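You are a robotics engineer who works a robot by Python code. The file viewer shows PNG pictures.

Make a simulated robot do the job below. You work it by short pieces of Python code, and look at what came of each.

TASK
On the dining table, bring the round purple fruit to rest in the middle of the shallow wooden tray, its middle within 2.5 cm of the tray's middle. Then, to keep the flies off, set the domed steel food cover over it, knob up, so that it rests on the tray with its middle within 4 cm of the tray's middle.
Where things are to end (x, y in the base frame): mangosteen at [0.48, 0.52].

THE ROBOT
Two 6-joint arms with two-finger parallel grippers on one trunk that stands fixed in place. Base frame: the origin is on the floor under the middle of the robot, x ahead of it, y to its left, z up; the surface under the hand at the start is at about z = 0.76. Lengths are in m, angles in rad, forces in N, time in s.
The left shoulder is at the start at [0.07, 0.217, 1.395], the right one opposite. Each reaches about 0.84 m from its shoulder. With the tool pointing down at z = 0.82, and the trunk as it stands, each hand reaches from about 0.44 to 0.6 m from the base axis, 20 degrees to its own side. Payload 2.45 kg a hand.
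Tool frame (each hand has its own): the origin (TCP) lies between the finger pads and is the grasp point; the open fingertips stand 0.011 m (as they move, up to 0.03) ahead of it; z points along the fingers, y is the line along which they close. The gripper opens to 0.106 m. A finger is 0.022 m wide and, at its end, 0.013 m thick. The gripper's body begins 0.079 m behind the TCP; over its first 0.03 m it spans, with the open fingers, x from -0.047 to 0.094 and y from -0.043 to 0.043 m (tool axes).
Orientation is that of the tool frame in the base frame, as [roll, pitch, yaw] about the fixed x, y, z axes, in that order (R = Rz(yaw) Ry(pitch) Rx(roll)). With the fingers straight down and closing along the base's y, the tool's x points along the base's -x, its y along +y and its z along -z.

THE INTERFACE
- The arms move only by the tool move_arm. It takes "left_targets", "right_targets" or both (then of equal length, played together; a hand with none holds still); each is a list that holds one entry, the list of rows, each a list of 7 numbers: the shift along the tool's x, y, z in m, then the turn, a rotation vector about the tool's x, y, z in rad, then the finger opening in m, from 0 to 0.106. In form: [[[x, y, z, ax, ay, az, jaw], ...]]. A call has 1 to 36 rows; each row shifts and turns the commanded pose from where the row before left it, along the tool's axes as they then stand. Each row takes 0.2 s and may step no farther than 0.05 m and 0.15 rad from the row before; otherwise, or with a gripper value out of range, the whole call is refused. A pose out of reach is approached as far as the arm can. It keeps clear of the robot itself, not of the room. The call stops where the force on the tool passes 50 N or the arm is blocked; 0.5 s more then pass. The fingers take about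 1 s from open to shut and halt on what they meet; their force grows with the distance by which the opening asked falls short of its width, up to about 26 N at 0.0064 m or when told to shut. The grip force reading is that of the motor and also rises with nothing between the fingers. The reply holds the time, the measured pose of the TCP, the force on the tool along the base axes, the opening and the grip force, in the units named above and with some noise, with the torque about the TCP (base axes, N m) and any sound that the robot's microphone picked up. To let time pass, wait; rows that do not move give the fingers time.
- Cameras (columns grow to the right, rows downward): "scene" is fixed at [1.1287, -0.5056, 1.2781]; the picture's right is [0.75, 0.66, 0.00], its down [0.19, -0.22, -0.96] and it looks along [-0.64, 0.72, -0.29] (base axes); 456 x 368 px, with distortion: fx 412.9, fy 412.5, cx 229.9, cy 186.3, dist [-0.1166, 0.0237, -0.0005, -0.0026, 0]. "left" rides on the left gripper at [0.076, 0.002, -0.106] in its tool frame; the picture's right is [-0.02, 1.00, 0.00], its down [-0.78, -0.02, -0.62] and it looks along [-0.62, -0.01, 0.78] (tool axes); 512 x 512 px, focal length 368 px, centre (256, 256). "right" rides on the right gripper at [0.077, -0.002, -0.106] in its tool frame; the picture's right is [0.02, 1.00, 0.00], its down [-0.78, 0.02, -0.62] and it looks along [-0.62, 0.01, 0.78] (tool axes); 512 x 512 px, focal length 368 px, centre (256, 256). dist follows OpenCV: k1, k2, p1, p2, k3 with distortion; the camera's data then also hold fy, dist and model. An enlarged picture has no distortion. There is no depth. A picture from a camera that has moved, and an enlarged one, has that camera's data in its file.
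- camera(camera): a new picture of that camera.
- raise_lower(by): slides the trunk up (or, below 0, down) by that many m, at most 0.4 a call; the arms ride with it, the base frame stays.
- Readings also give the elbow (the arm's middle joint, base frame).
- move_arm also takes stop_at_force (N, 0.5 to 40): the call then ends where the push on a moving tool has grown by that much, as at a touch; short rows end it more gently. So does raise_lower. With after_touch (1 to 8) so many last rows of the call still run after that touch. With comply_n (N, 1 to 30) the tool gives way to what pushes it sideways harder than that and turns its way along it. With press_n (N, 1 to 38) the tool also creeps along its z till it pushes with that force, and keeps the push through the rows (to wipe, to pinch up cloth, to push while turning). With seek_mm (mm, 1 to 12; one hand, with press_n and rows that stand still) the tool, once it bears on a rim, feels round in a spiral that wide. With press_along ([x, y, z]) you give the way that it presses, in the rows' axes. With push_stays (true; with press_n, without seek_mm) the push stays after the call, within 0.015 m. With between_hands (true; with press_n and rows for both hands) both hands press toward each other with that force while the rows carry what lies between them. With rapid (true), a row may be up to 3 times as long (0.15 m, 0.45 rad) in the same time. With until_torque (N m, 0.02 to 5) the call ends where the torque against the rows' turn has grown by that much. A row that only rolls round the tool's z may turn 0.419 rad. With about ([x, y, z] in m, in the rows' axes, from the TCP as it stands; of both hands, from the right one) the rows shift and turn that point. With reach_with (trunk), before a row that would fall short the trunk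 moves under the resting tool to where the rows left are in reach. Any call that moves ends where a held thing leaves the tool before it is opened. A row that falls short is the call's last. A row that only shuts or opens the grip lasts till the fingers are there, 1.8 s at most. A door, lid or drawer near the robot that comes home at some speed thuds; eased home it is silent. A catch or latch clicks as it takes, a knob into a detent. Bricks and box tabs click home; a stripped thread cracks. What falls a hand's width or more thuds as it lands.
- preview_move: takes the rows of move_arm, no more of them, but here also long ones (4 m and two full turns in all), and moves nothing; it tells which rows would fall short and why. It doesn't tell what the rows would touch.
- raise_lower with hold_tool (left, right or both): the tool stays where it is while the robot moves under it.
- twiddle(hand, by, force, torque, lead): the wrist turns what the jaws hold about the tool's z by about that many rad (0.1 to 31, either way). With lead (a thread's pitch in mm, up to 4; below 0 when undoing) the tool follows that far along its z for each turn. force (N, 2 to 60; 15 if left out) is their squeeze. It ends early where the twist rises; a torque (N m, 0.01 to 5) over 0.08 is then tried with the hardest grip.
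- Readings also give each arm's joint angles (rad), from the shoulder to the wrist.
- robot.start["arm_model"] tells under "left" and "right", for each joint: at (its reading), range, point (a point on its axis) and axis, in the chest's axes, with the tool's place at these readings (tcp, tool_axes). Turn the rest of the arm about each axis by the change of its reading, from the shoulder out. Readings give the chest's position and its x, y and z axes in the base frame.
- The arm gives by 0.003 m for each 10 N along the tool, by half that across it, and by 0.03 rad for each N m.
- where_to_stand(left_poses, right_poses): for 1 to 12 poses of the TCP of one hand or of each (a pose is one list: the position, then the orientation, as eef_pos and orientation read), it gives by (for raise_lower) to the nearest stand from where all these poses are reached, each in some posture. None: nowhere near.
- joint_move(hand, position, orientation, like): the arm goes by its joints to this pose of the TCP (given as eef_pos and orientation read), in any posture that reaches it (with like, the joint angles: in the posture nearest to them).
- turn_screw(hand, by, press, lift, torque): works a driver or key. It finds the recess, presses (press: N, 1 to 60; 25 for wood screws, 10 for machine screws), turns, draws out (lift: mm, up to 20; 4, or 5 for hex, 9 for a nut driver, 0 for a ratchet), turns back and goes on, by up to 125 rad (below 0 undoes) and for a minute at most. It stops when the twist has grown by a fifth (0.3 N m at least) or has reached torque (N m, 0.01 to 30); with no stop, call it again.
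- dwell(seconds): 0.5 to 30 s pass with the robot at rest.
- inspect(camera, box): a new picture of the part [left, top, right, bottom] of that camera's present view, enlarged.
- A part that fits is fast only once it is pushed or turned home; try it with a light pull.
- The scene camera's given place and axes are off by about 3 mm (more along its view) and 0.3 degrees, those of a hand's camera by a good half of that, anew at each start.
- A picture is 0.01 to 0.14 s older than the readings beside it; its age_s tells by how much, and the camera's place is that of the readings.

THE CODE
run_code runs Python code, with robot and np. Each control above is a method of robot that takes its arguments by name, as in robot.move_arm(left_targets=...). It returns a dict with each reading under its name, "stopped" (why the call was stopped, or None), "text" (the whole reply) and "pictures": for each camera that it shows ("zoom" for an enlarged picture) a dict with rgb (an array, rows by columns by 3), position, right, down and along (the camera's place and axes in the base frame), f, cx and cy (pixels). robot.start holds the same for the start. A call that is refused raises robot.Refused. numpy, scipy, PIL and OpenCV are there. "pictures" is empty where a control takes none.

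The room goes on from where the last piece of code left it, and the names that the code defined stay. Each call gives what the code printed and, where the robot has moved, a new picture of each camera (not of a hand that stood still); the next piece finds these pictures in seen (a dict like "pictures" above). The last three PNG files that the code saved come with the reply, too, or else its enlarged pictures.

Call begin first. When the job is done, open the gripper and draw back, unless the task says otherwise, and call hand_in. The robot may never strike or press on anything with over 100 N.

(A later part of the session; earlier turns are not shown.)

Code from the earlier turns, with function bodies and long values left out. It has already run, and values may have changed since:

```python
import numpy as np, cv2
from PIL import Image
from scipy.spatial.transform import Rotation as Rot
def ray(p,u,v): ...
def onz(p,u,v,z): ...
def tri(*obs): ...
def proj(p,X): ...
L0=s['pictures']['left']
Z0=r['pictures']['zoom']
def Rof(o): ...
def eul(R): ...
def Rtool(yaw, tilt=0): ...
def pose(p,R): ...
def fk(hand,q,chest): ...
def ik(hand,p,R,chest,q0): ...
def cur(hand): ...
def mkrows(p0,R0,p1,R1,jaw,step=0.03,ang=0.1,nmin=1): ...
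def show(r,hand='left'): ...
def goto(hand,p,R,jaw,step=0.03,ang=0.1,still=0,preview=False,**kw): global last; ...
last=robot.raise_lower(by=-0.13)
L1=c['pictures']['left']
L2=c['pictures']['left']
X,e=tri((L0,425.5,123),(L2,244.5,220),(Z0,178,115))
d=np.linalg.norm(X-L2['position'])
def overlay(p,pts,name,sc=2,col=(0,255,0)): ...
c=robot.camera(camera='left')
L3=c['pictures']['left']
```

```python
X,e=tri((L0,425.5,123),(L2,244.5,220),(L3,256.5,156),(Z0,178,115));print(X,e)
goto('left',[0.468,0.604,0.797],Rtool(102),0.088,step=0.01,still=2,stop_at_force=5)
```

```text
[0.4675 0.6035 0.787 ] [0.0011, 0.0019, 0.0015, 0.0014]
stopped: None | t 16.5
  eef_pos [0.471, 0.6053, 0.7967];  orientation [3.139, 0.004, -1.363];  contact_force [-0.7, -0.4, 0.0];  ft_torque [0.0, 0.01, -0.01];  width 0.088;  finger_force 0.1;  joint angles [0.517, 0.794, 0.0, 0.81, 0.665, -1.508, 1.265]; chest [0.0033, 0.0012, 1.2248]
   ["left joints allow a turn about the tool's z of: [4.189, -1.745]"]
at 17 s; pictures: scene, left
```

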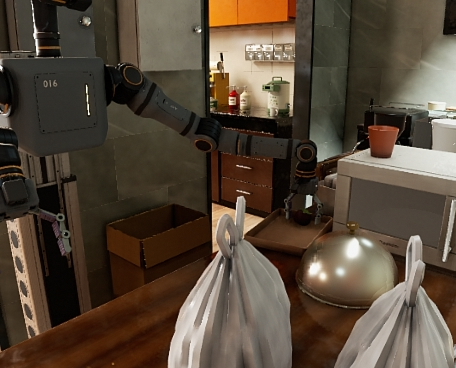

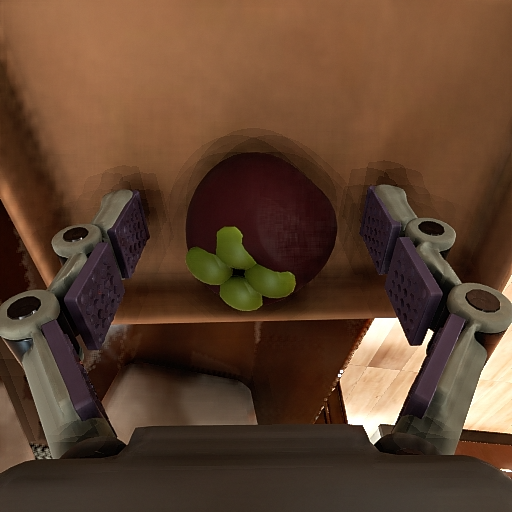

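```python
def rel(hand,d,jaw,n=1,still=0,**kw):
    global last
    p0,R0=cur(hand);v=R0.T@np.array(d,float)/n
    rows=[list(map(float,v))+[0,0,0,jaw]]*n+[[0,0,0,0,0,0,jaw]]*still
    last=robot.move_arm(**{hand+'_targets':[rows]},**kw);show(last,hand);return last
rel('left',[-0.002,-0.0005,0],0.075,still=1)
rel('left',[0,0,0],0.064,still=2)
rel('left',[0,0,0],0.057,still=2)
rel('left',[0,0,0],0.0525,still=3)
```

```text
stopped: None | t 17.4
  eef_pos [0.4694, 0.6036, 0.7952];  orientation [-3.14, -0.003, -1.355];  contact_force [0.1, -0.6, 0.5];  ft_torque [0.0, 0.02, 0.02];  width 0.0749;  finger_force 0.0;  joint angles [0.499, 0.803, 0.0, 0.827, 0.689, -1.508, 1.278]; chest [0.0034, 0.0012, 1.2248]
   ["left joints allow a turn about the tool's z of: [4.189, -1.745]"]
stopped: None | t 18.6
  eef_pos [0.4697, 0.6038, 0.7956];  orientation [-3.135, 0.0, -1.353];  contact_force [-0.6, -0.1, 0.5];  ft_torque [0.03, 0.0, -0.02];  width 0.0638;  finger_force 0.1;  joint angles [0.489, 0.806, 0.0, 0.84, 0.695, -1.503, 1.285]; chest [0.0033, 0.0012, 1.2248]
   ["left joints allow a turn about the tool's z of: [4.189, -1.745]"]
stopped: None | t 19.6
  eef_pos [0.4696, 0.6039, 0.7955];  orientation [-3.137, -0.003, -1.354];  contact_force [-0.1, -0.8, -0.2];  ft_torque [0.01, 0.01, 0.01];  width 0.0592;  finger_force 4.3;  joint angles [0.49, 0.805, 0.0, 0.836, 0.693, -1.504, 1.283]; chest [0.0034, 0.0013, 1.2248]
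   ["left joints allow a turn about the tool's z of: [4.189, -1.745]"]
stopped: None | t 20.8
  eef_pos [0.4694, 0.6036, 0.7957];  orientation [-3.139, -0.004, -1.354];  contact_force [-0.4, 0.0, 0.9];  ft_torque [0.03, 0.01, 0.0];  width 0.0584;  finger_force 16.0;  joint angles [0.496, 0.803, 0.0, 0.831, 0.691, -1.506, 1.279]; chest [0.0031, 0.001, 1.2248]
   ["left joints allow a turn about the tool's z of: [4.189, -1.745]"]
at 21 s; pictures: scene, left
```

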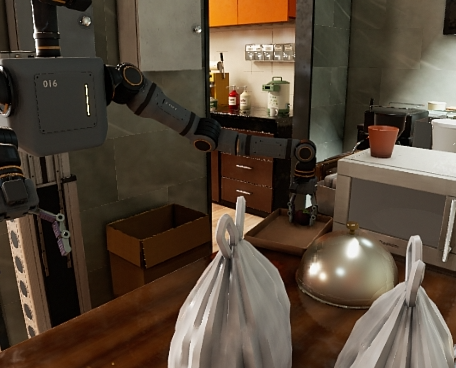

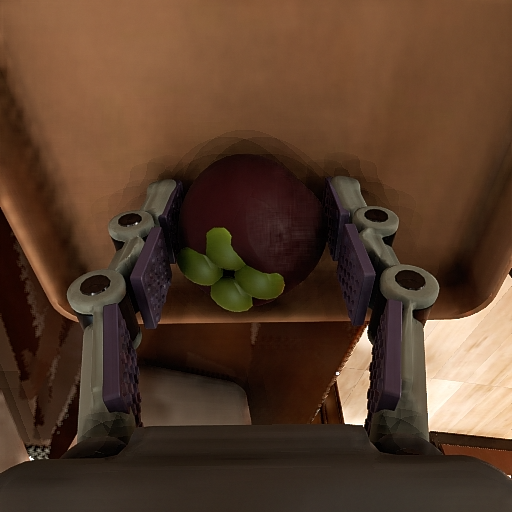

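```python
J=0.0525
rel('left',[0,0,0.03],J,n=4,still=3)
goto('left',[0.4805,0.5185,0.8257],None,J,step=0.012,still=3)
```

```text
stopped: None | t 22.4
  eef_pos [0.4677, 0.6034, 0.8255];  orientation [-3.139, -0.004, -1.354];  contact_force [-0.2, 0.8, -0.1];  ft_torque [-0.03, -0.01, -0.02];  width 0.0584;  finger_force 16.1;  joint angles [0.466, 0.852, 0.0, 0.932, 0.74, -1.576, 1.323]; chest [0.0035, 0.0014, 1.2248]
   ["left joints allow a turn about the tool's z of: [4.189, -1.571]"]
stopped: None | t 24.7
  eef_pos [0.4806, 0.5189, 0.826];  orientation [-3.14, -0.003, -1.354];  contact_force [-0.1, -0.2, -0.7];  ft_torque [0.03, -0.01, 0.01];  width 0.0584;  finger_force 16.2;  joint angles [0.332, 0.784, 0.0, 1.25, 0.738, -1.663, 1.562]; chest [0.0034, 0.0012, 1.2248]
   ["left joints allow a turn about the tool's z of: [4.538, -1.396]"]
at 25 s; pictures: scene, left
```

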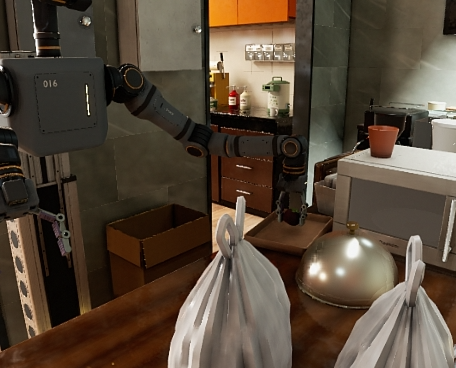

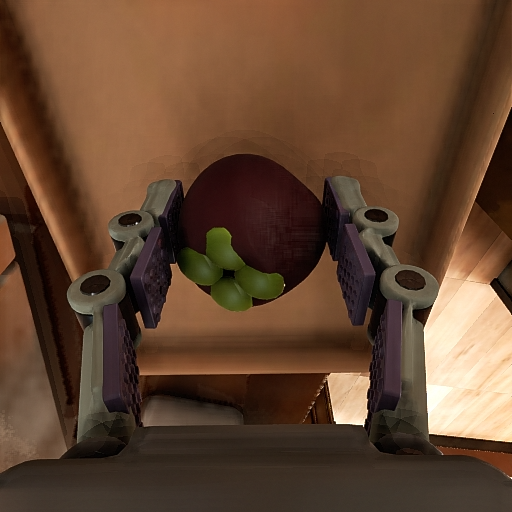

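```python
rel('left',[0,0,-0.024],J,n=4,still=2,stop_at_force=4)
rel('left',[0,0,-0.009],J,n=12,stop_at_force=2.0)
last=robot.dwell(seconds=0.6);show(last)
```

```text
stopped: None | t 26.2
  eef_pos [0.4804, 0.5194, 0.8026];  orientation [-3.14, -0.002, -1.354];  contact_force [-0.5, 0.6, -1.7];  ft_torque [0.0, 0.01, -0.02];  width 0.0584;  finger_force 16.2;  joint angles [0.333, 0.749, 0.0, 1.19, 0.702, -1.613, 1.532]; chest [0.0035, 0.0011, 1.2248]
   ["left joints allow a turn about the tool's z of: [4.538, -1.396]"]
stopped: stopped in row 11 (left hand): the force on the tool changed by as much as was asked; the commanded pose now lies on the row's line, as far along as the tool got | t 29.0
  eef_pos [0.4826, 0.5178, 0.7954];  orientation [-3.14, -0.003, -1.354];  contact_force [0.1, -0.1, -0.9];  ft_torque [-0.01, 0.0, -0.01];  width 0.0584;  finger_force 16.4;  joint angles [0.337, 0.737, 0.0, 1.175, 0.689, -1.602, 1.525]; chest [0.0035, 0.0011, 1.2248]
   ["left joints allow a turn about the tool's z of: [4.538, -1.396]", "stopped in row 11 (left hand): the force on the tool changed by as much as was asked; the commanded pose now lies on the row's line, as far along as the tool got"]
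stopped: None | t 29.6
  eef_pos [0.4825, 0.518, 0.7955];  orientation [-3.14, -0.002, -1.354];  contact_force [-0.3, 0.2, -0.7];  ft_torque [0.0, -0.01, 0.01];  width 0.0584;  finger_force 16.1;  joint angles [0.337, 0.737, 0.0, 1.175, 0.689, -1.602, 1.525]; chest [0.0034, 0.0011, 1.2248]
at 30 s; pictures: scene, left
```

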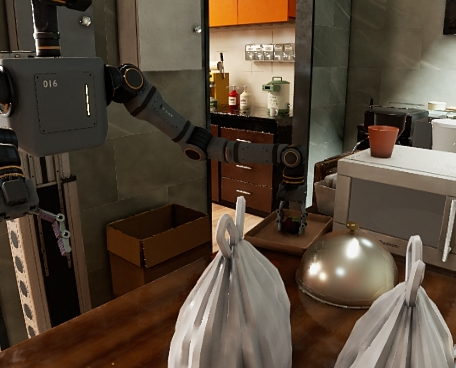

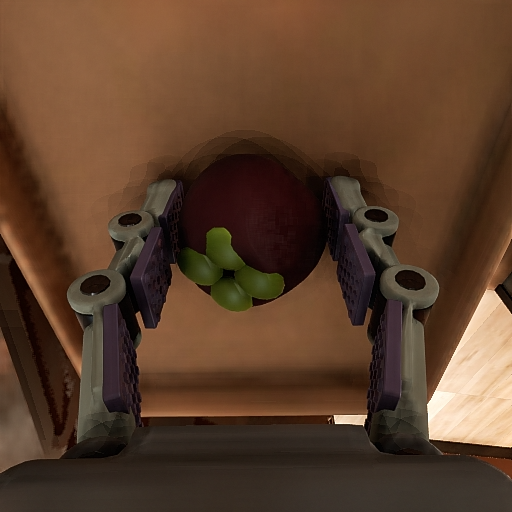

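```python
rel('left',[0,0,-0.001],J,n=2,still=3)
rel('left',[0,0,0],0.058,still=2)
rel('left',[0,0,0],0.066,still=3)
a=robot.camera(camera='left')['pictures']['left']
last=robot.dwell(seconds=1.5)
rel('left',[0,0,0],0.085,still=3)
last=robot.dwell(seconds=1.5)
Image.fromarray(a['rgb']).save('a.png')
```

```text
stopped: None | t 30.6
  eef_pos [0.4805, 0.5185, 0.7966];  orientation [-3.139, -0.002, -1.354];  contact_force [-0.1, -0.5, 1.3];  ft_torque [0.0, -0.01, 0.03];  width 0.0584;  finger_force 15.9;  joint angles [0.335, 0.737, 0.0, 1.176, 0.691, -1.6, 1.525]; chest [0.0031, 0.0009, 1.2248]
   ["left joints allow a turn about the tool's z of: [4.538, -1.396]"]
stopped: None | t 32.1
  eef_pos [0.4809, 0.5186, 0.7956];  orientation [-3.132, 0.001, -1.353];  contact_force [0.4, 0.2, 0.4];  ft_torque [0.0, 0.01, 0.01];  width 0.0589;  finger_force 3.6;  joint angles [0.328, 0.738, 0.0, 1.183, 0.691, -1.593, 1.529]; chest [0.0032, 0.0008, 1.2248]
   ["left joints allow a turn about the tool's z of: [4.538, -1.396]"]
stopped: None | t 33.5
  eef_pos [0.4801, 0.5172, 0.796];  orientation [-3.136, 0.001, -1.356];  contact_force [-0.5, 0.2, -0.1];  ft_torque [0.01, 0.01, -0.01];  width 0.0657;  finger_force 0.0;  joint angles [0.328, 0.738, 0.0, 1.182, 0.691, -1.597, 1.529]; chest [0.0033, 0.001, 1.2248]
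   ["left joints allow a turn about the tool's z of: [4.538, -1.396]"]
stopped: None | t 36.4
  eef_pos [0.4803, 0.5172, 0.7956];  orientation [-3.138, 0.001, -1.356];  contact_force [0.1, 0.9, -1.7];  ft_torque [-0.01, 0.01, -0.02];  width 0.0843;  finger_force 0.0;  joint angles [0.332, 0.735, 0.0, 1.178, 0.688, -1.597, 1.527]; chest [0.0033, 0.001, 1.2248]
   ["left joints allow a turn about the tool's z of: [4.538, -1.396]"]
at 38 s; pictures: scene, left, a.png
```

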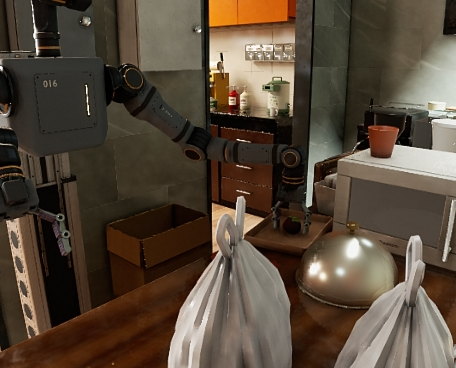

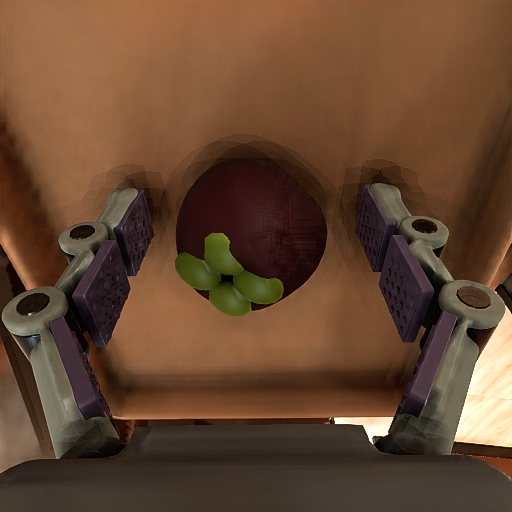

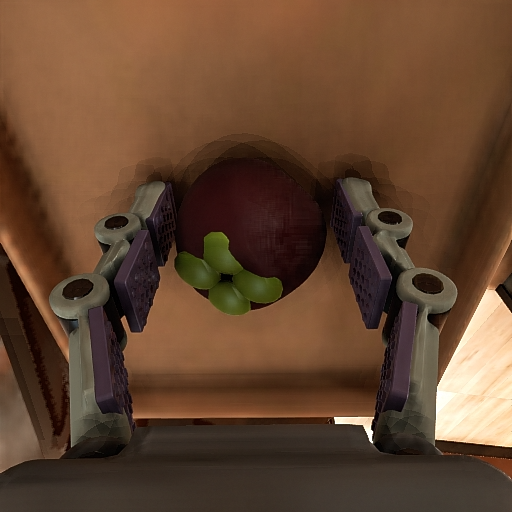

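```python
rel('left',[0,0,0.06],0.085,n=5)
goto('left',[0.48,0.50,0.94],Rtool(102),0.085,step=0.02,still=2)
L4=robot.camera(camera='left')['pictures']['left']
overlay(L4,[[0.48+0.025*np.cos(a),0.52+0.025*np.sin(a),0.787] for a in np.linspace(0,6.28,40)]+[[0.48,0.52,0.787]],'a.png')
ch=np.array(last['chest position'])
q=np.array(last['left_joint angles'])
for n,p,R in [('view',[0.62,0.34,1.0],Rtool(12,30)),('pre',[0.73,0.362,0.97],Rtool(12,30)),('knob',[0.747,0.366,0.91],Rtool(12,30)),('up',[0.747,0.366,1.0],Rtool(12,30)),('mid',[0.6,0.38,1.01],Rtool(17,30)),('mid2',[0.5,0.42,1.01],Rtool(25,30)),('over',[0.48,0.517,1.01],Rtool(35,30)),('place',[0.48,0.517,0.935],Rtool(35,30))]:
    q,e=ik('left',np.array(p),R,ch,[0.3,0.5,0,1.3,0.2,-1.3,0.2]);print(n,q.round(2),round(e,4),fk('left',q,ch)[2][3].round(2))
```

```text
stopped: None | t 39.4
  eef_pos [0.4807, 0.5187, 0.8568];  orientation [-3.136, 0.001, -1.356];  contact_force [0.3, -0.2, 0.2];  ft_torque [-0.02, 0.04, 0.02];  width 0.0843;  finger_force 0.1;  joint angles [0.337, 0.829, 0.0, 1.311, 0.782, -1.721, 1.593]; chest [0.0032, 0.0009, 1.2248]
   ["left joints allow a turn about the tool's z of: [4.538, -1.396]"]
stopped: None | t 40.8
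  eef_pos [0.4801, 0.4998, 0.9394];  orientation [3.142, -0.003, -1.363];  contact_force [0.5, -0.2, 0.0];  ft_torque [-0.03, 0.0, 0.06];  width 0.0843;  finger_force 0.1;  joint angles [0.403, 0.906, 0.0, 1.468, 0.876, -1.908, 1.693]; chest [0.0032, 0.0009, 1.2248]
   ["left joints allow a turn about the tool's z of: [4.538, -1.222]"]
view [ 0.57  0.36  0.    1.68  0.26 -1.74  0.21] 0.0 [0.25 0.32 1.01]
pre [ 0.91  0.25  0.    1.01  0.13 -1.41  0.06] 0.0 [0.32 0.29 1.07]
knob [ 0.95  0.23  0.    0.74  0.11 -1.19  0.04] 0.0 [0.32 0.28 1.08]
up [ 1.03  0.24  0.    0.88  0.11 -1.4   0.04] 0.0 [0.33 0.29 1.1 ]
mid [ 0.53  0.5   0.    1.73  0.36 -1.75  0.31] 0.0 [0.23 0.36 1.02]
mid2 [ 0.1   1.19  0.    2.07  0.88 -1.51  0.87] 0.0 [0.11 0.49 1.12]
over [-0.08  1.57  0.    1.86  1.12 -1.23  1.01] 0.0206 [0.1  0.51 1.22]
place [-0.31  1.57  0.    1.85  1.   -1.01  1.12] 0.0087 [0.1  0.51 1.22]
at 41 s; pictures: scene, left, a.png
```

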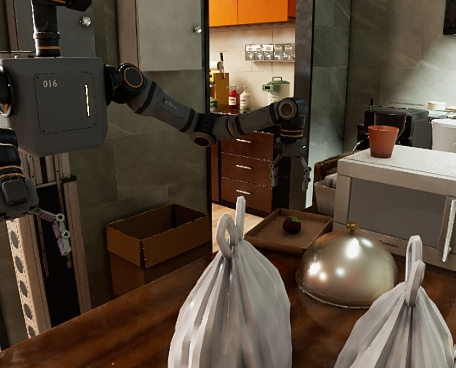

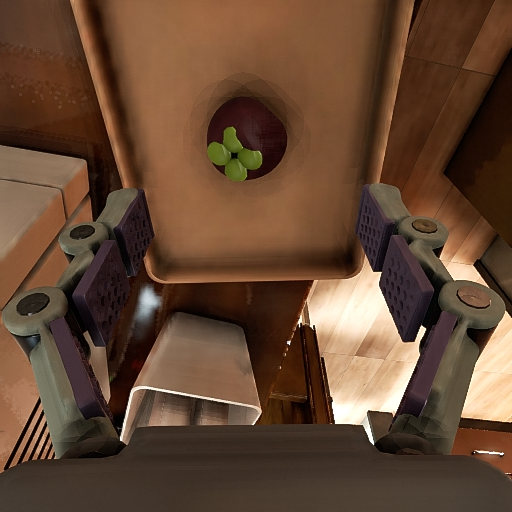

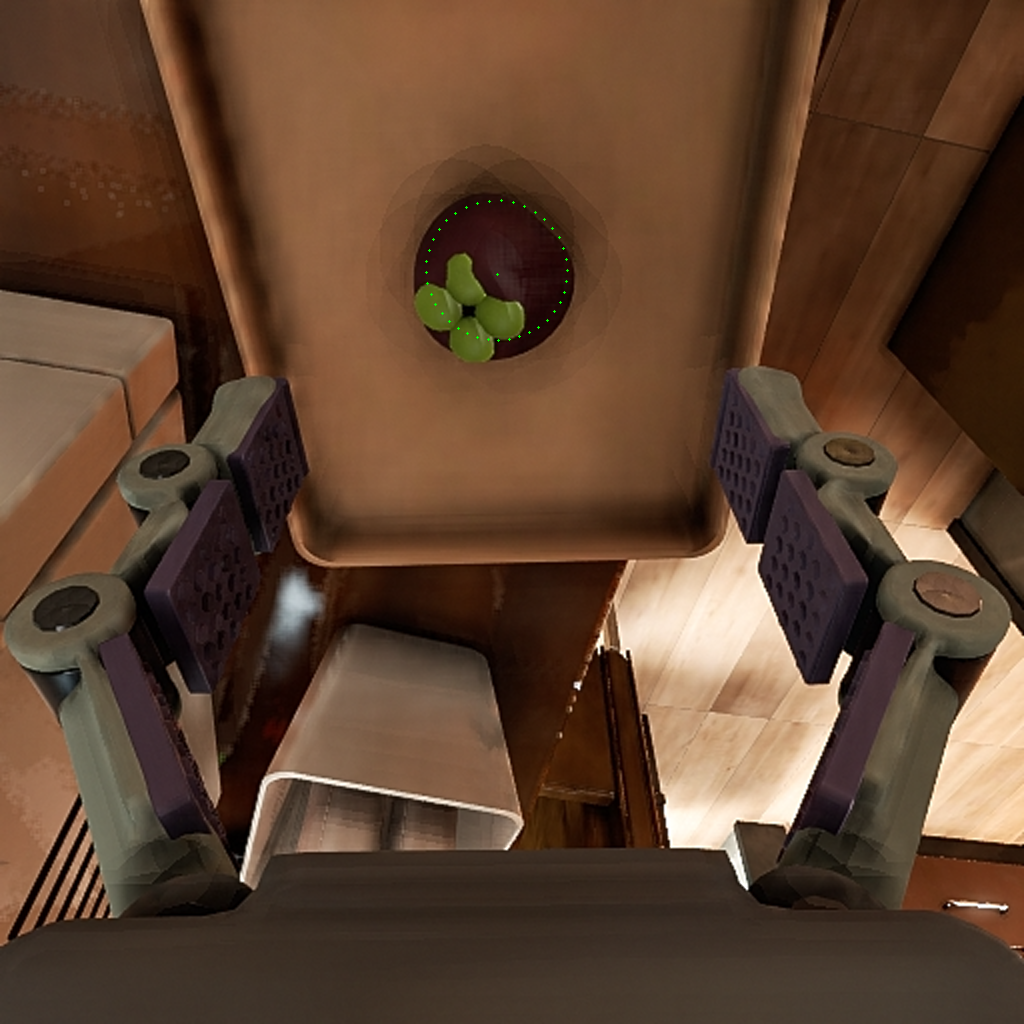

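```python
print(onz(L4,247,138,0.787))
def circ(P):
    P=np.array(P)[:,:2];A=np.c_[2*P,np.ones(len(P))];x=np.linalg.lstsq(A,(P**2).sum(1),rcond=None)[0]
    return x[:2],np.sqrt(x[2]+x[0]**2+x[1]**2)
for z in (0.76,0.765):
    P=[onz(L0,u/2,v/2,z) for u,v in [(287,580),(300,528),(340,489),(390,469),(440,463),(500,470),(560,496),(600,545),(612,595)]]
    print(z,circ(P))
    P=[onz(L1,u/2,v/2,z) for u,v in [(240,710),(259,652),(320,612),(420,594),(560,622),(615,668),(633,725)]]
    print(z,circ(P))
z=robot.inspect(camera='scene',box=[332,212,372,246])['pictures']['zoom'];Z1=z
Image.fromarray(z['rgb']).save('a.png');print(z['f'],z['rgb'].shape)
for yaw in (40,50,60,70,80):
  for zz in (0.935,1.01):
    best=min((ik('left',np.array([0.478,0.515,zz]),Rtool(yaw,30),ch,q0) for q0 in ([0.3,0.5,0,1.3,0.2,-1.3,0.2],[0.1,0.9,0,1.8,0.5,-1.5,1.0])),key=lambda t:t[1])
    print(yaw,zz,best[0].round(2),round(best[1],4))
```

```text
[0.481  0.5207 0.787 ]
0.76 (array([0.7516, 0.3652]), np.float64(0.13016942941241477))
0.76 (array([0.7484, 0.365 ]), np.float64(0.12970770731490724))
0.765 (array([0.7467, 0.3659]), np.float64(0.12863838460634217))
0.765 (array([0.7413, 0.366 ]), np.float64(0.1275137339164829))
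4394.5 (373, 456, 3)
40 0.935 [-0.31  1.57  0.    1.88  0.96 -1.06  1.23] 0.004
40 1.01 [-0.08  1.57  0.    1.89  1.08 -1.27  1.12] 0.0157
50 0.935 [-0.08  1.23  0.    1.88  0.74 -1.39  1.2 ] 0.0
50 1.01 [-0.08  1.57  0.    1.92  1.04 -1.34  1.3 ] 0.0023
60 0.935 [ 0.05  1.03  0.    1.85  0.56 -1.6   1.23] 0.0
60 1.01 [ 0.17  1.17  0.    1.9   0.73 -1.71  1.25] 0.0
70 0.935 [ 0.16  0.89  0.    1.8   0.41 -1.75  1.28] 0.0
70 1.01 [ 0.29  0.98  0.    1.85  0.51 -1.9   1.26] 0.0
80 0.935 [ 0.25  0.78  0.    1.74  0.27 -1.86  1.34] 0.0
80 1.01 [ 0.37  0.86  0.    1.79  0.35 -2.01  1.31] 0.0027
at 41 s; pictures: a.png
```

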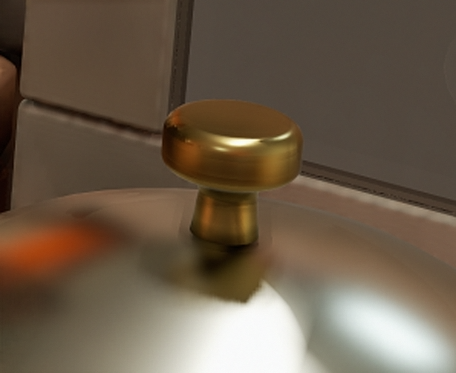

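```python
def path(hand,wps,jaw,step=0.025,ang=0.1,still=0,preview=False,**kw):
    global last
    p0,R0=cur(hand);rows=[]
    for p,R in wps:
        rows+=mkrows(p0,R0,p,R,jaw,step,ang);p0,R0=np.array(p,float),R
    rows+=[[0,0,0,0,0,0,jaw]]*still
    print(len(rows),'rows')
    if preview:
        print(robot.preview_move(**{hand+'_targets':[rows]})['text']);return
    last=robot.move_arm(**{hand+'_targets':[rows]},**kw);show(last,hand);return last
W=[([0.53,0.39,0.98],Rtool(45,15)),([0.66,0.346,0.99],Rtool(12,30))]
path('left',W,0.07,preview=True)
```

```text
18 rows
left hand would fall short: row 8, 11 (row 8: joint 5 at its end (1 is at the shoulder); short by 0.014 m and 0.087 rad; another posture of the arm reaches the last pose; with reach_with the robot looks for a place from which the rows are in reach)
at 41 s; pictures: scene
```

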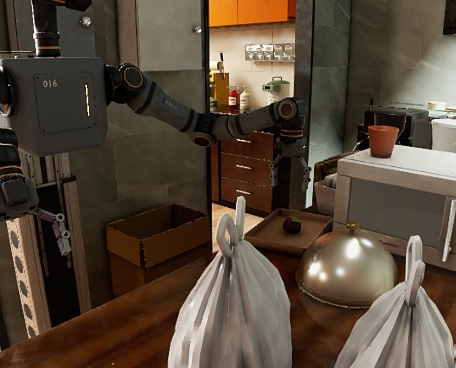

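```python
W=[([0.49,0.47,0.955],Rtool(55,22)),([0.56,0.38,0.975],Rtool(20,30)),([0.67,0.348,0.985],Rtool(12,30))]
path('left',W,0.07,preview=True)
```

```text
22 rows
every row is in reach
at 41 s; pictures: scene
```

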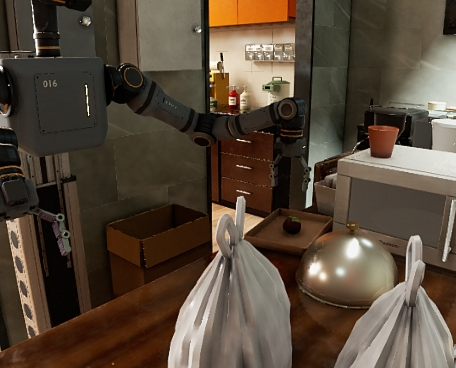

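```python
path('left',W,0.07,still=2)
L5=robot.camera(camera='left')['pictures']['left']
overlay(L5,[[0.749+0.016*np.cos(a),0.365+0.016*np.sin(a),0.912] for a in np.linspace(0,6.28,20)]+[[0.749+0.13*np.cos(a),0.365+0.13*np.sin(a),0.76] for a in np.linspace(0,6.28,80)],'a.png')
```

```text
24 rows
stopped: None | t 46.6
  eef_pos [0.6692, 0.3478, 0.9829];  orientation [3.136, 0.525, -2.931];  contact_force [0.4, 0.7, 0.0];  ft_torque [-0.02, -0.01, -0.01];  width 0.0695;  finger_force 0.1;  joint angles [0.686, 0.297, 0.0, 1.445, 0.182, -1.618, 0.141]; chest [0.0036, -0.0007, 1.2247]
   ["left joints allow a turn about the tool's z of: [3.142, -2.793]"]
at 47 s; pictures: scene, left, a.png
```

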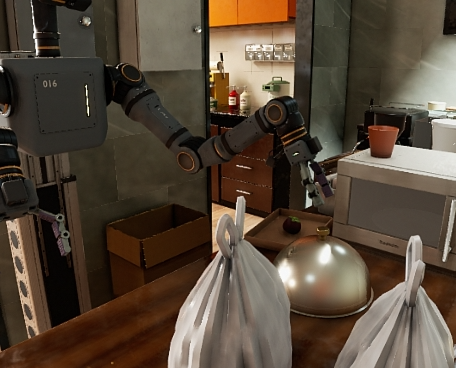

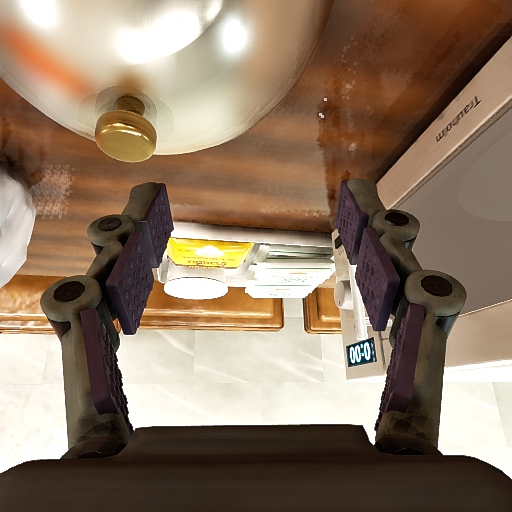

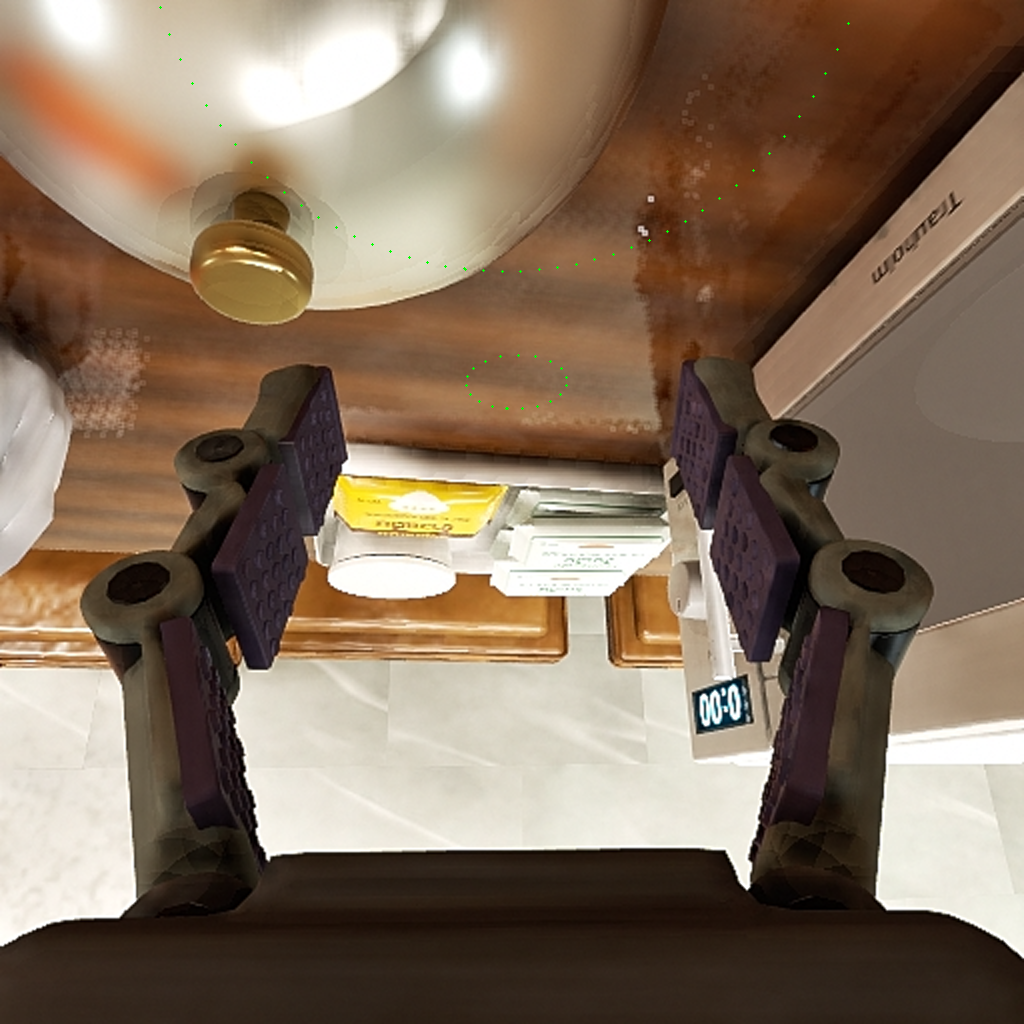

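```python
print(last['text'])
Z2=robot.inspect(camera='scene',box=[230,170,410,320])['pictures']['zoom']
Image.fromarray(Z2['rgb']).resize((912,746),Image.LANCZOS).save('a.png')
last=robot.dwell(seconds=2);show(last)
Z3=robot.inspect(camera='scene',box=[303,214,343,248])['pictures']['zoom']
Image.fromarray(Z3['rgb']).save('b.png')
L6=robot.camera(camera='left')['pictures']['left']
Image.fromarray(L6['rgb']).resize((1024,1024),Image.LANCZOS).save('c.png')
```

```text
clock: 46.6
left_eef_pos: [0.6692, 0.3478, 0.9829]
left_orientation: [3.136, 0.525, -2.931]
left_contact_force: [0.4, 0.7, 0.0]
left_mean force: [0.45, 0.18, 0.02]
left_ft_torque: [-0.02, -0.01, -0.01]
left_width: 0.0695
left_finger_force: 0.1
left_joint angles: [0.686, 0.297, 0.0, 1.445, 0.182, -1.618, 0.141]
left_elbow: [0.2719, 0.3028, 1.0225]
right_eef_pos: [0.4799, -0.2727, 0.9707]
right_orientation: [3.136, 0.611, 3.054]
right_contact_force: [0.5, -0.4, 0.1]
right_mean force: [-0.18, -0.1, -0.14]
right_ft_torque: [0.0, 0.01, 0.02]
right_width: 0.1059
right_finger_force: 0.0
right_joint angles: [0.021, 0.52, 0.0, 2.347, 0.386, -1.693, 0.426]
right_elbow: [0.1063, -0.3642, 0.967]
left joints allow a turn about the tool's z of: [3.142, -2.793]
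trunk travel left (down, up): [-0.698, 0.242]
chest position: [0.0036, -0.0007, 1.2247]
chest axes: [[1.0, 0.0, -0.0029], [0.0, 1.0, 0.0], [0.0029, 0.0, 1.0]]
stopped: None | t 48.6
  eef_pos [0.669, 0.348, 0.9826];  orientation [3.136, 0.525, -2.931];  contact_force [0.5, 0.7, 1.0];  ft_torque [-0.01, 0.01, 0.02];  width 0.0695;  finger_force 0.2;  joint angles [0.686, 0.298, 0.0, 1.447, 0.183, -1.616, 0.141]; chest [0.0036, -0.0007, 1.2247]
at 49 s; pictures: scene, a.png, b.png, c.png
```

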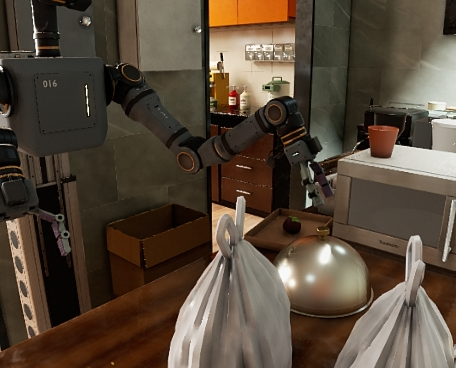

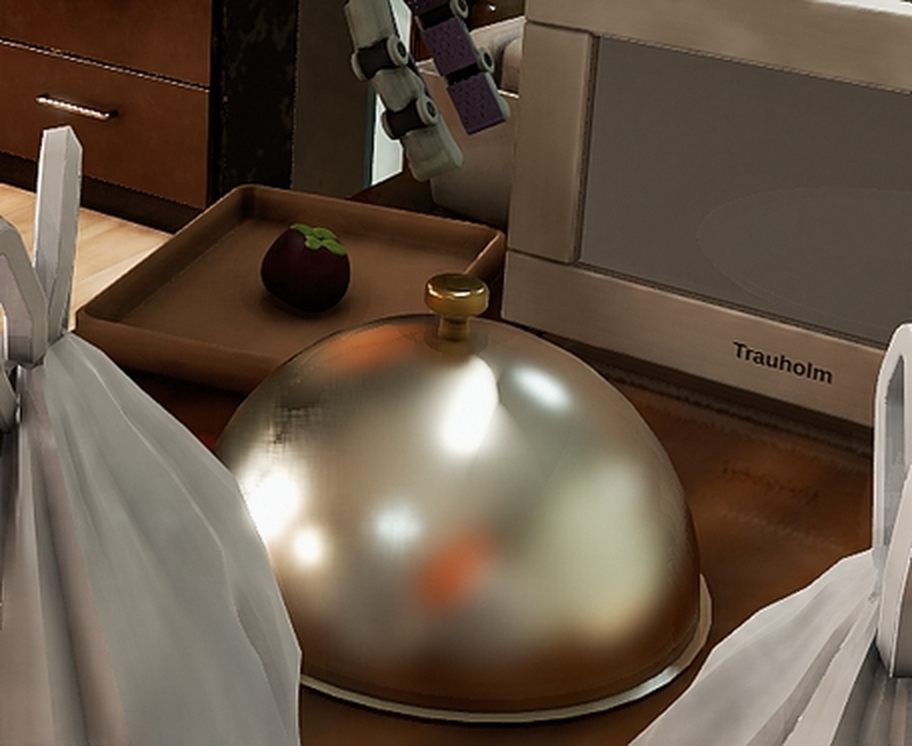

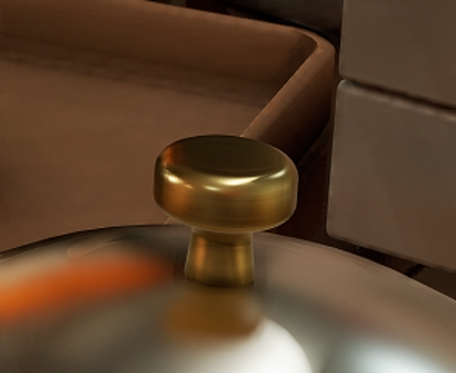

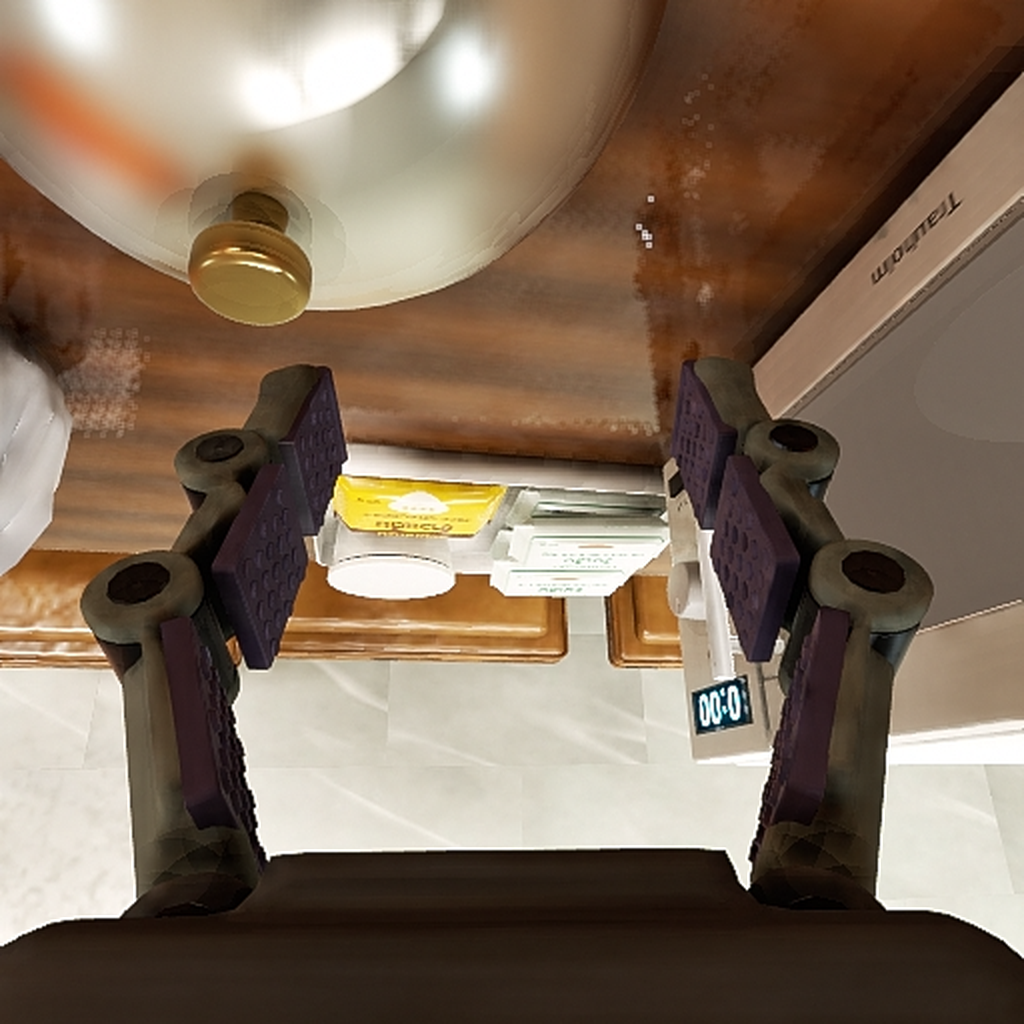

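```python
K,e=tri((L6,125,142),(Z3,226,156));print('knob top',K,e)
print('stem base',tri((L6,130.5,106),(Z3,219,277)))
print('fruit via scene',onz(Z2,153,135,0.787))
Rg=Rtool(6,30)
Kc=np.array([K[0],K[1],K[2]-0.007])
G=Kc-0.014*Rg[:,2];print('grasp',G)
path('left',[(G-0.05*Rg[:,2],Rg)],0.07,step=0.015,still=3)
L7=robot.camera(camera='left')['pictures']['left']
overlay(L7,[[K[0]+0.016*np.cos(a),K[1]+0.016*np.sin(a),K[2]] for a in np.linspace(0,6.28,20)],'a.png')
```

```text
knob top [0.7103 0.2896 0.9137] [0.0003, 0.0003]
stem base (array([0.7124, 0.2885, 0.8875]), [0.0016, 0.0016])
fruit via scene [0.4807 0.519  0.787 ]
grasp [0.7033 0.2889 0.9188]
8 rows
stopped: None | t 50.2
  eef_pos [0.678, 0.287, 0.9628];  orientation [3.139, 0.521, -3.038];  contact_force [-0.3, -0.9, 0.0];  ft_torque [0.0, 0.02, -0.01];  width 0.0695;  finger_force 0.1;  joint angles [0.668, 0.161, 0.0, 1.438, 0.105, -1.585, 0.068]; chest [0.0036, -0.0008, 1.2247]
   ["left joints allow a turn about the tool's z of: [2.967, -2.793]"]
at 50 s; pictures: scene, left, a.png
```

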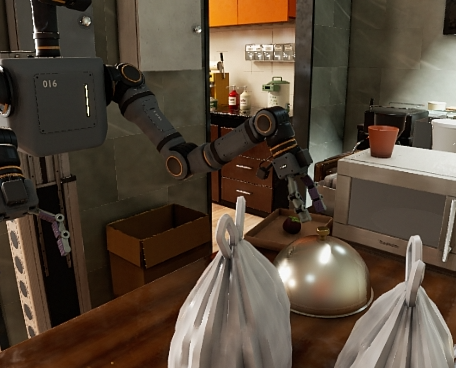

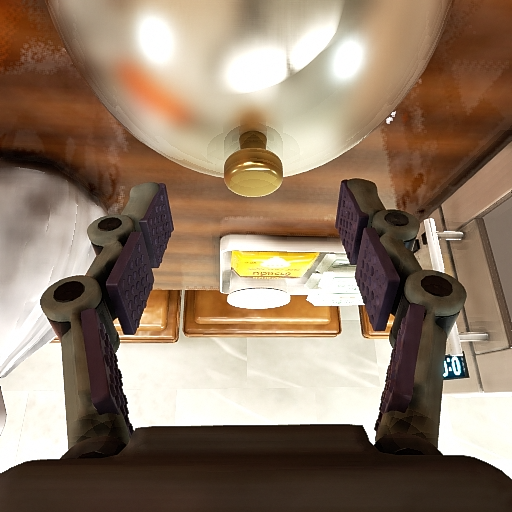

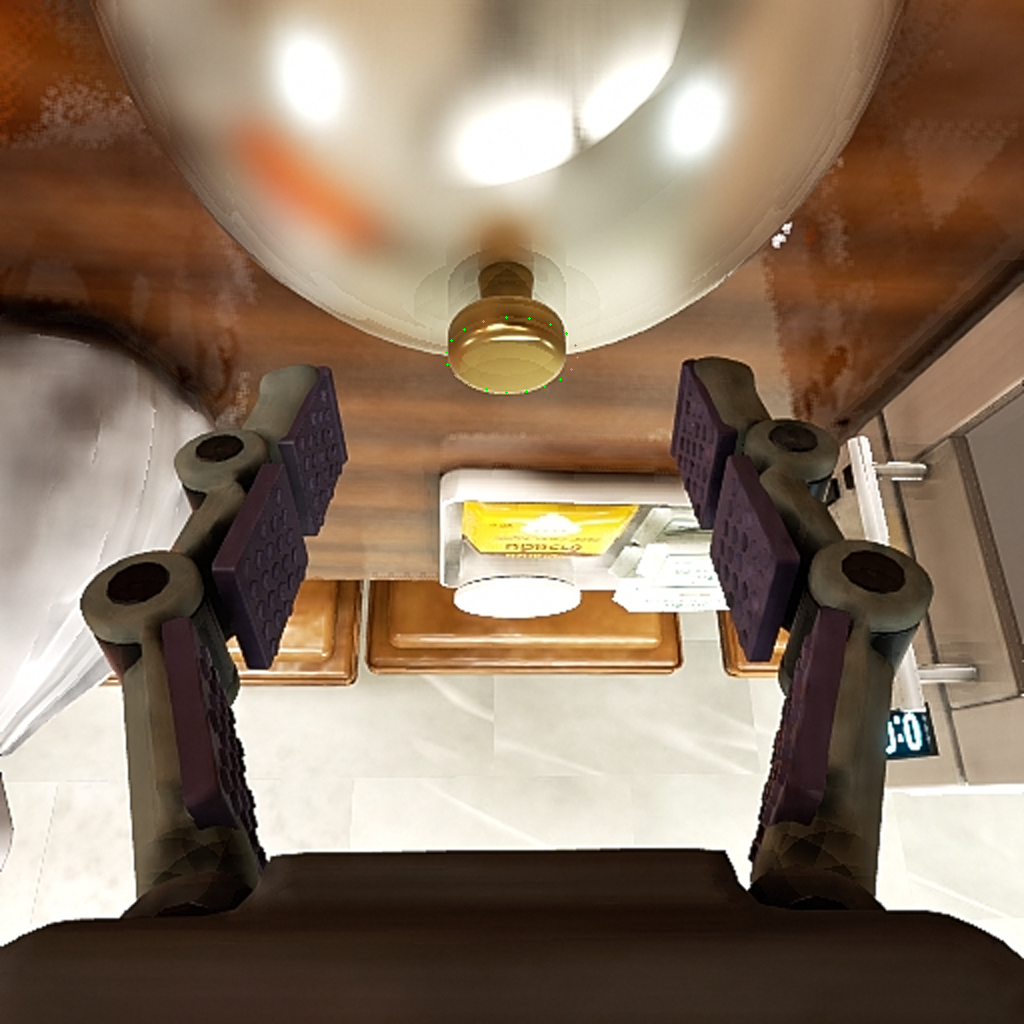

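```python
K2,e=tri((L6,125,142),(L7,253.5,181),(Z3,226,156));print(K2,e)
G=np.array([K2[0],K2[1],K2[2]-0.007])-0.014*Rg[:,2];print(G)
path('left',[(G,Rg)],0.055,step=0.008,still=3,stop_at_force=5)
Z4=robot.inspect(camera='scene',box=[288,190,358,250])['pictures']['zoom']
```

```text
[0.7107 0.289  0.914 ] [0.0008, 0.0007, 0.0004]
[0.7037 0.2883 0.9191]
10 rows
stopped: None | t 53.0
  eef_pos [0.7052, 0.2888, 0.9189];  orientation [-3.136, 0.521, -3.035];  contact_force [-0.2, -0.6, -0.8];  ft_torque [0.02, 0.0, -0.01];  width 0.0543;  finger_force 0.0;  joint angles [0.705, 0.143, 0.0, 1.234, 0.093, -1.417, 0.052]; chest [0.0037, -0.001, 1.2247]
   ["left joints allow a turn about the tool's z of: [2.967, -2.967]"]
at 53 s; pictures: scene, left, 087_zoom.png
```

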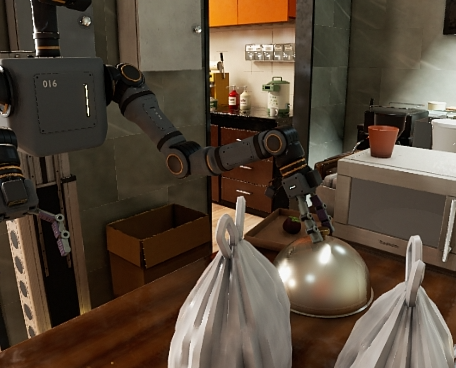

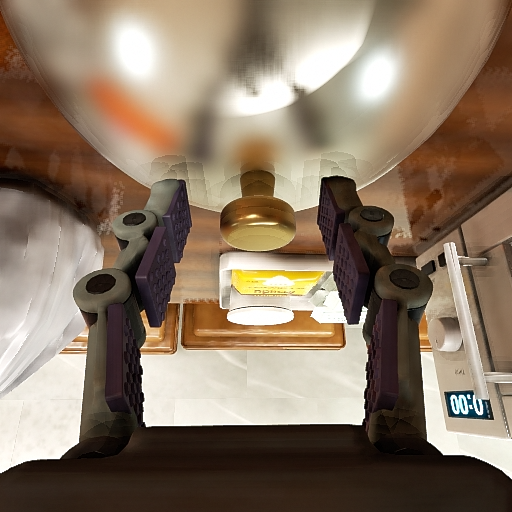

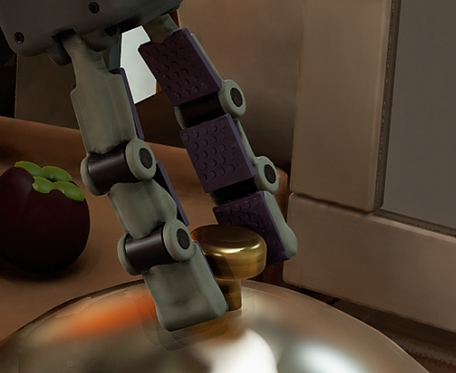

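```python
rel('left',[-0.0003,0.0013,0],0.042,still=2)
rel('left',[0,0,0],0.034,still=1)
rel('left',[0,0,0],0.0,still=3)
Z4=robot.inspect(camera='scene',box=[288,190,358,250])['pictures']['zoom']
```

```text
stopped: None | t 53.7
  eef_pos [0.705, 0.2886, 0.9196];  orientation [-3.136, 0.521, -3.035];  contact_force [-0.3, 0.3, 0.0];  ft_torque [-0.01, 0.01, 0.0];  width 0.0418;  finger_force 0.0;  joint angles [0.705, 0.145, 0.0, 1.234, 0.096, -1.419, 0.051]; chest [0.0038, -0.0009, 1.2247]
   ["left joints allow a turn about the tool's z of: [2.967, -2.967]"]
stopped: None | t 54.5
  eef_pos [0.7048, 0.2886, 0.9195];  orientation [-3.138, 0.519, -3.035];  contact_force [-0.3, -0.6, 0.0];  ft_torque [-0.02, -0.02, -0.01];  width 0.0337;  finger_force 0.0;  joint angles [0.705, 0.145, 0.0, 1.234, 0.094, -1.419, 0.051]; chest [0.0038, -0.0009, 1.2247]
   ["left joints allow a turn about the tool's z of: [2.967, -2.967]"]
stopped: None | t 55.9
  eef_pos [0.7043, 0.2885, 0.9197];  orientation [-3.138, 0.519, -3.035];  contact_force [0.0, 0.6, 1.6];  ft_torque [-0.17, -0.01, -0.01];  width 0.0293;  finger_force 26.4;  joint angles [0.705, 0.145, 0.0, 1.234, 0.094, -1.421, 0.051]; chest [0.0037, -0.001, 1.2247]
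   ["left joints allow a turn about the tool's z of: [2.967, -2.967]"]
at 56 s; pictures: scene, left, 092_zoom.png
```

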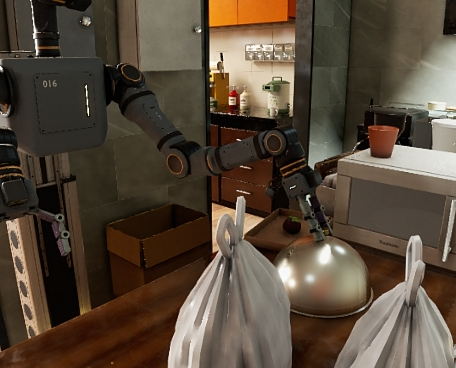

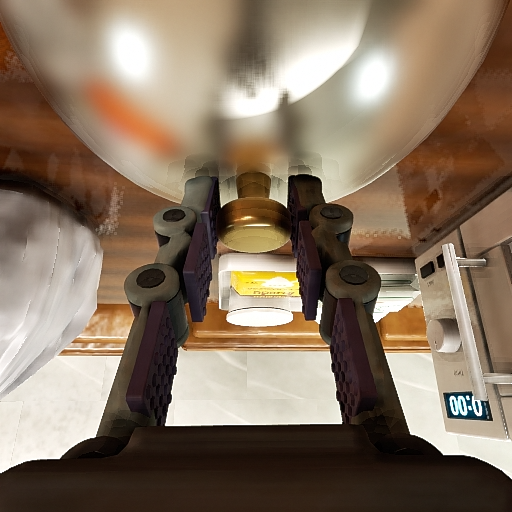

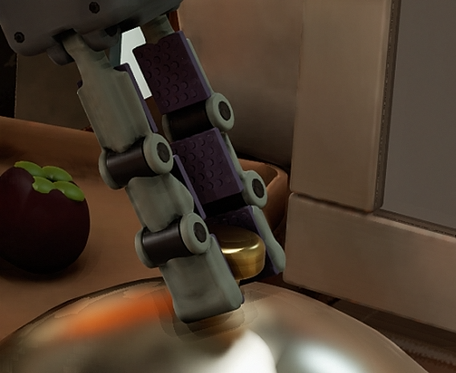

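```python
Pg,Rgg=cur('left')
rel('left',[0,0,0.02],0.0,n=6,still=4)
print([l for l in last['text'].split('\n') if 'left_mean' in l])
Z4=robot.inspect(camera='scene',box=[250,190,400,330])['pictures']['zoom']
```

```text
stopped: None | t 58.7
  eef_pos [0.7053, 0.2885, 0.9398];  orientation [-3.138, 0.519, -3.036];  contact_force [-0.3, -0.2, -2.6];  ft_torque [0.0, 0.04, -0.01];  width 0.0293;  finger_force 26.3;  joint angles [0.73, 0.145, 0.0, 1.258, 0.094, -1.471, 0.052]; chest [0.0046, 0.0, 1.2247]
   ["left joints allow a turn about the tool's z of: [2.967, -2.967]"]
['left_mean force: [-0.06, 0.11, -2.96]']
at 59 s; pictures: scene, left, 095_zoom.png
```

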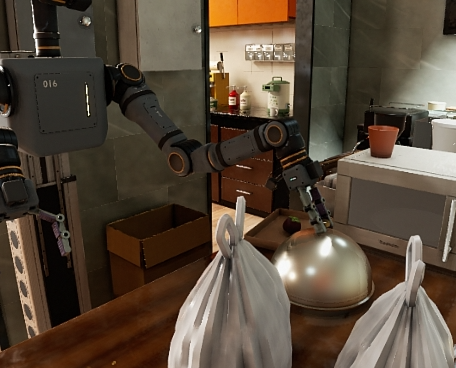

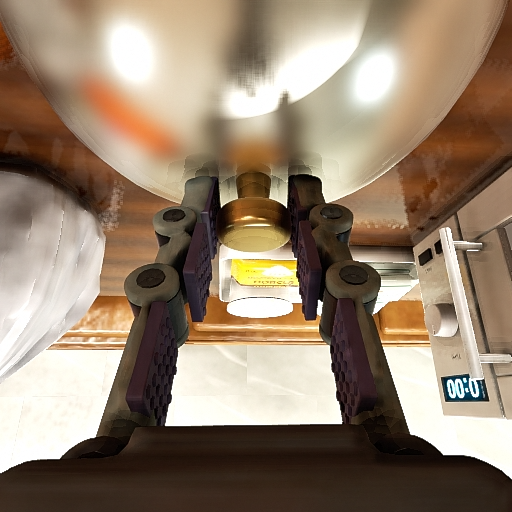

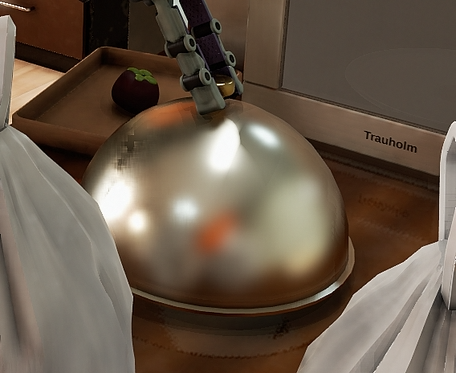

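```python
def dome(x,y,z,yaw):
    Rz=Rot.from_euler('z',yaw-6,degrees=True).as_matrix()
    off=Rz@np.array([Pg[0]-0.7107,Pg[1]-0.2885,0])
    return (np.array([x,y,z])+off,Rz@Rgg)
W1=[dome(0.705,0.29,1.005,6),dome(0.59,0.35,1.005,14),dome(0.51,0.41,1.005,36)]
W2=[dome(0.475,0.46,1.005,53),dome(0.472,0.511,1.005,62),dome(0.472,0.511,0.94,62)]
path('left',W1+W2,0.0,preview=True)
q=np.array(last['left_joint angles'])
for p,R in W1+W2:
    q,e=ik('left',p,R,ch,q);print(p,q.round(2),round(e,4))
```

```text
22 rows
every row is in reach
[0.6986 0.29   1.005 ] [ 0.81  0.16  0.    1.32  0.1  -1.62  0.05] 0.0
[0.5837 0.3491 1.005 ] [ 0.48  0.46  0.    1.83  0.35 -1.79  0.31] 0.0
[0.5045 0.4068 1.005 ] [ 0.25  0.83  0.    2.06  0.54 -1.81  0.86] 0.0
[0.4706 0.4553 1.005 ] [ 0.14  1.1   0.    2.06  0.69 -1.77  1.24] 0.0
[0.4684 0.5057 1.005 ] [ 0.12  1.2   0.    1.94  0.75 -1.72  1.33] 0.0
[0.4684 0.5057 0.94  ] [ 0.03  1.06  0.    1.89  0.59 -1.63  1.31] 0.0
at 59 s; pictures: scene
```

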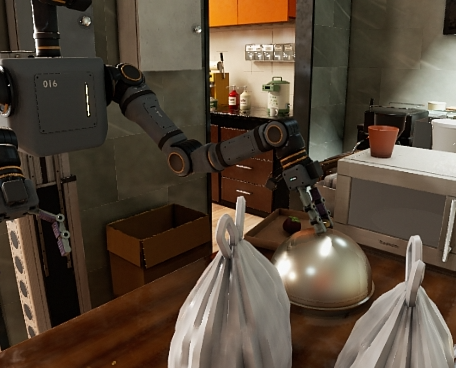

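```python
path('left',W1[:1],0.0,step=0.01,still=1)
path('left',W1[1:],0.0,step=0.012,ang=0.05,still=3)
Z5=robot.inspect(camera='scene',box=[210,140,390,290])['pictures']['zoom']
```

```text
8 rows
stopped: None | t 60.5
  eef_pos [0.6962, 0.2913, 1.0036];  orientation [-3.138, 0.517, -3.036];  contact_force [-0.1, 0.5, -3.1];  ft_torque [-0.01, 0.08, -0.02];  width 0.0293;  finger_force 26.6;  joint angles [0.801, 0.162, 0.0, 1.353, 0.108, -1.635, 0.054]; chest [0.0045, 0.0, 1.2247]
   ["left joints allow a turn about the tool's z of: [2.967, -2.967]"]
23 rows
stopped: None | t 65.1
  eef_pos [0.5064, 0.407, 1.0046];  orientation [-3.132, 0.519, -2.506];  contact_force [0.8, 0.2, -2.8];  ft_torque [-0.01, 0.03, -0.01];  width 0.0293;  finger_force 25.8;  joint angles [0.241, 0.855, 0.0, 2.066, 0.565, -1.803, 0.887]; chest [0.0039, 0.0016, 1.2253]
   ["left joints allow a turn about the tool's z of: [3.84, -2.094]"]
at 65 s; pictures: scene, left, 101_zoom.png
```

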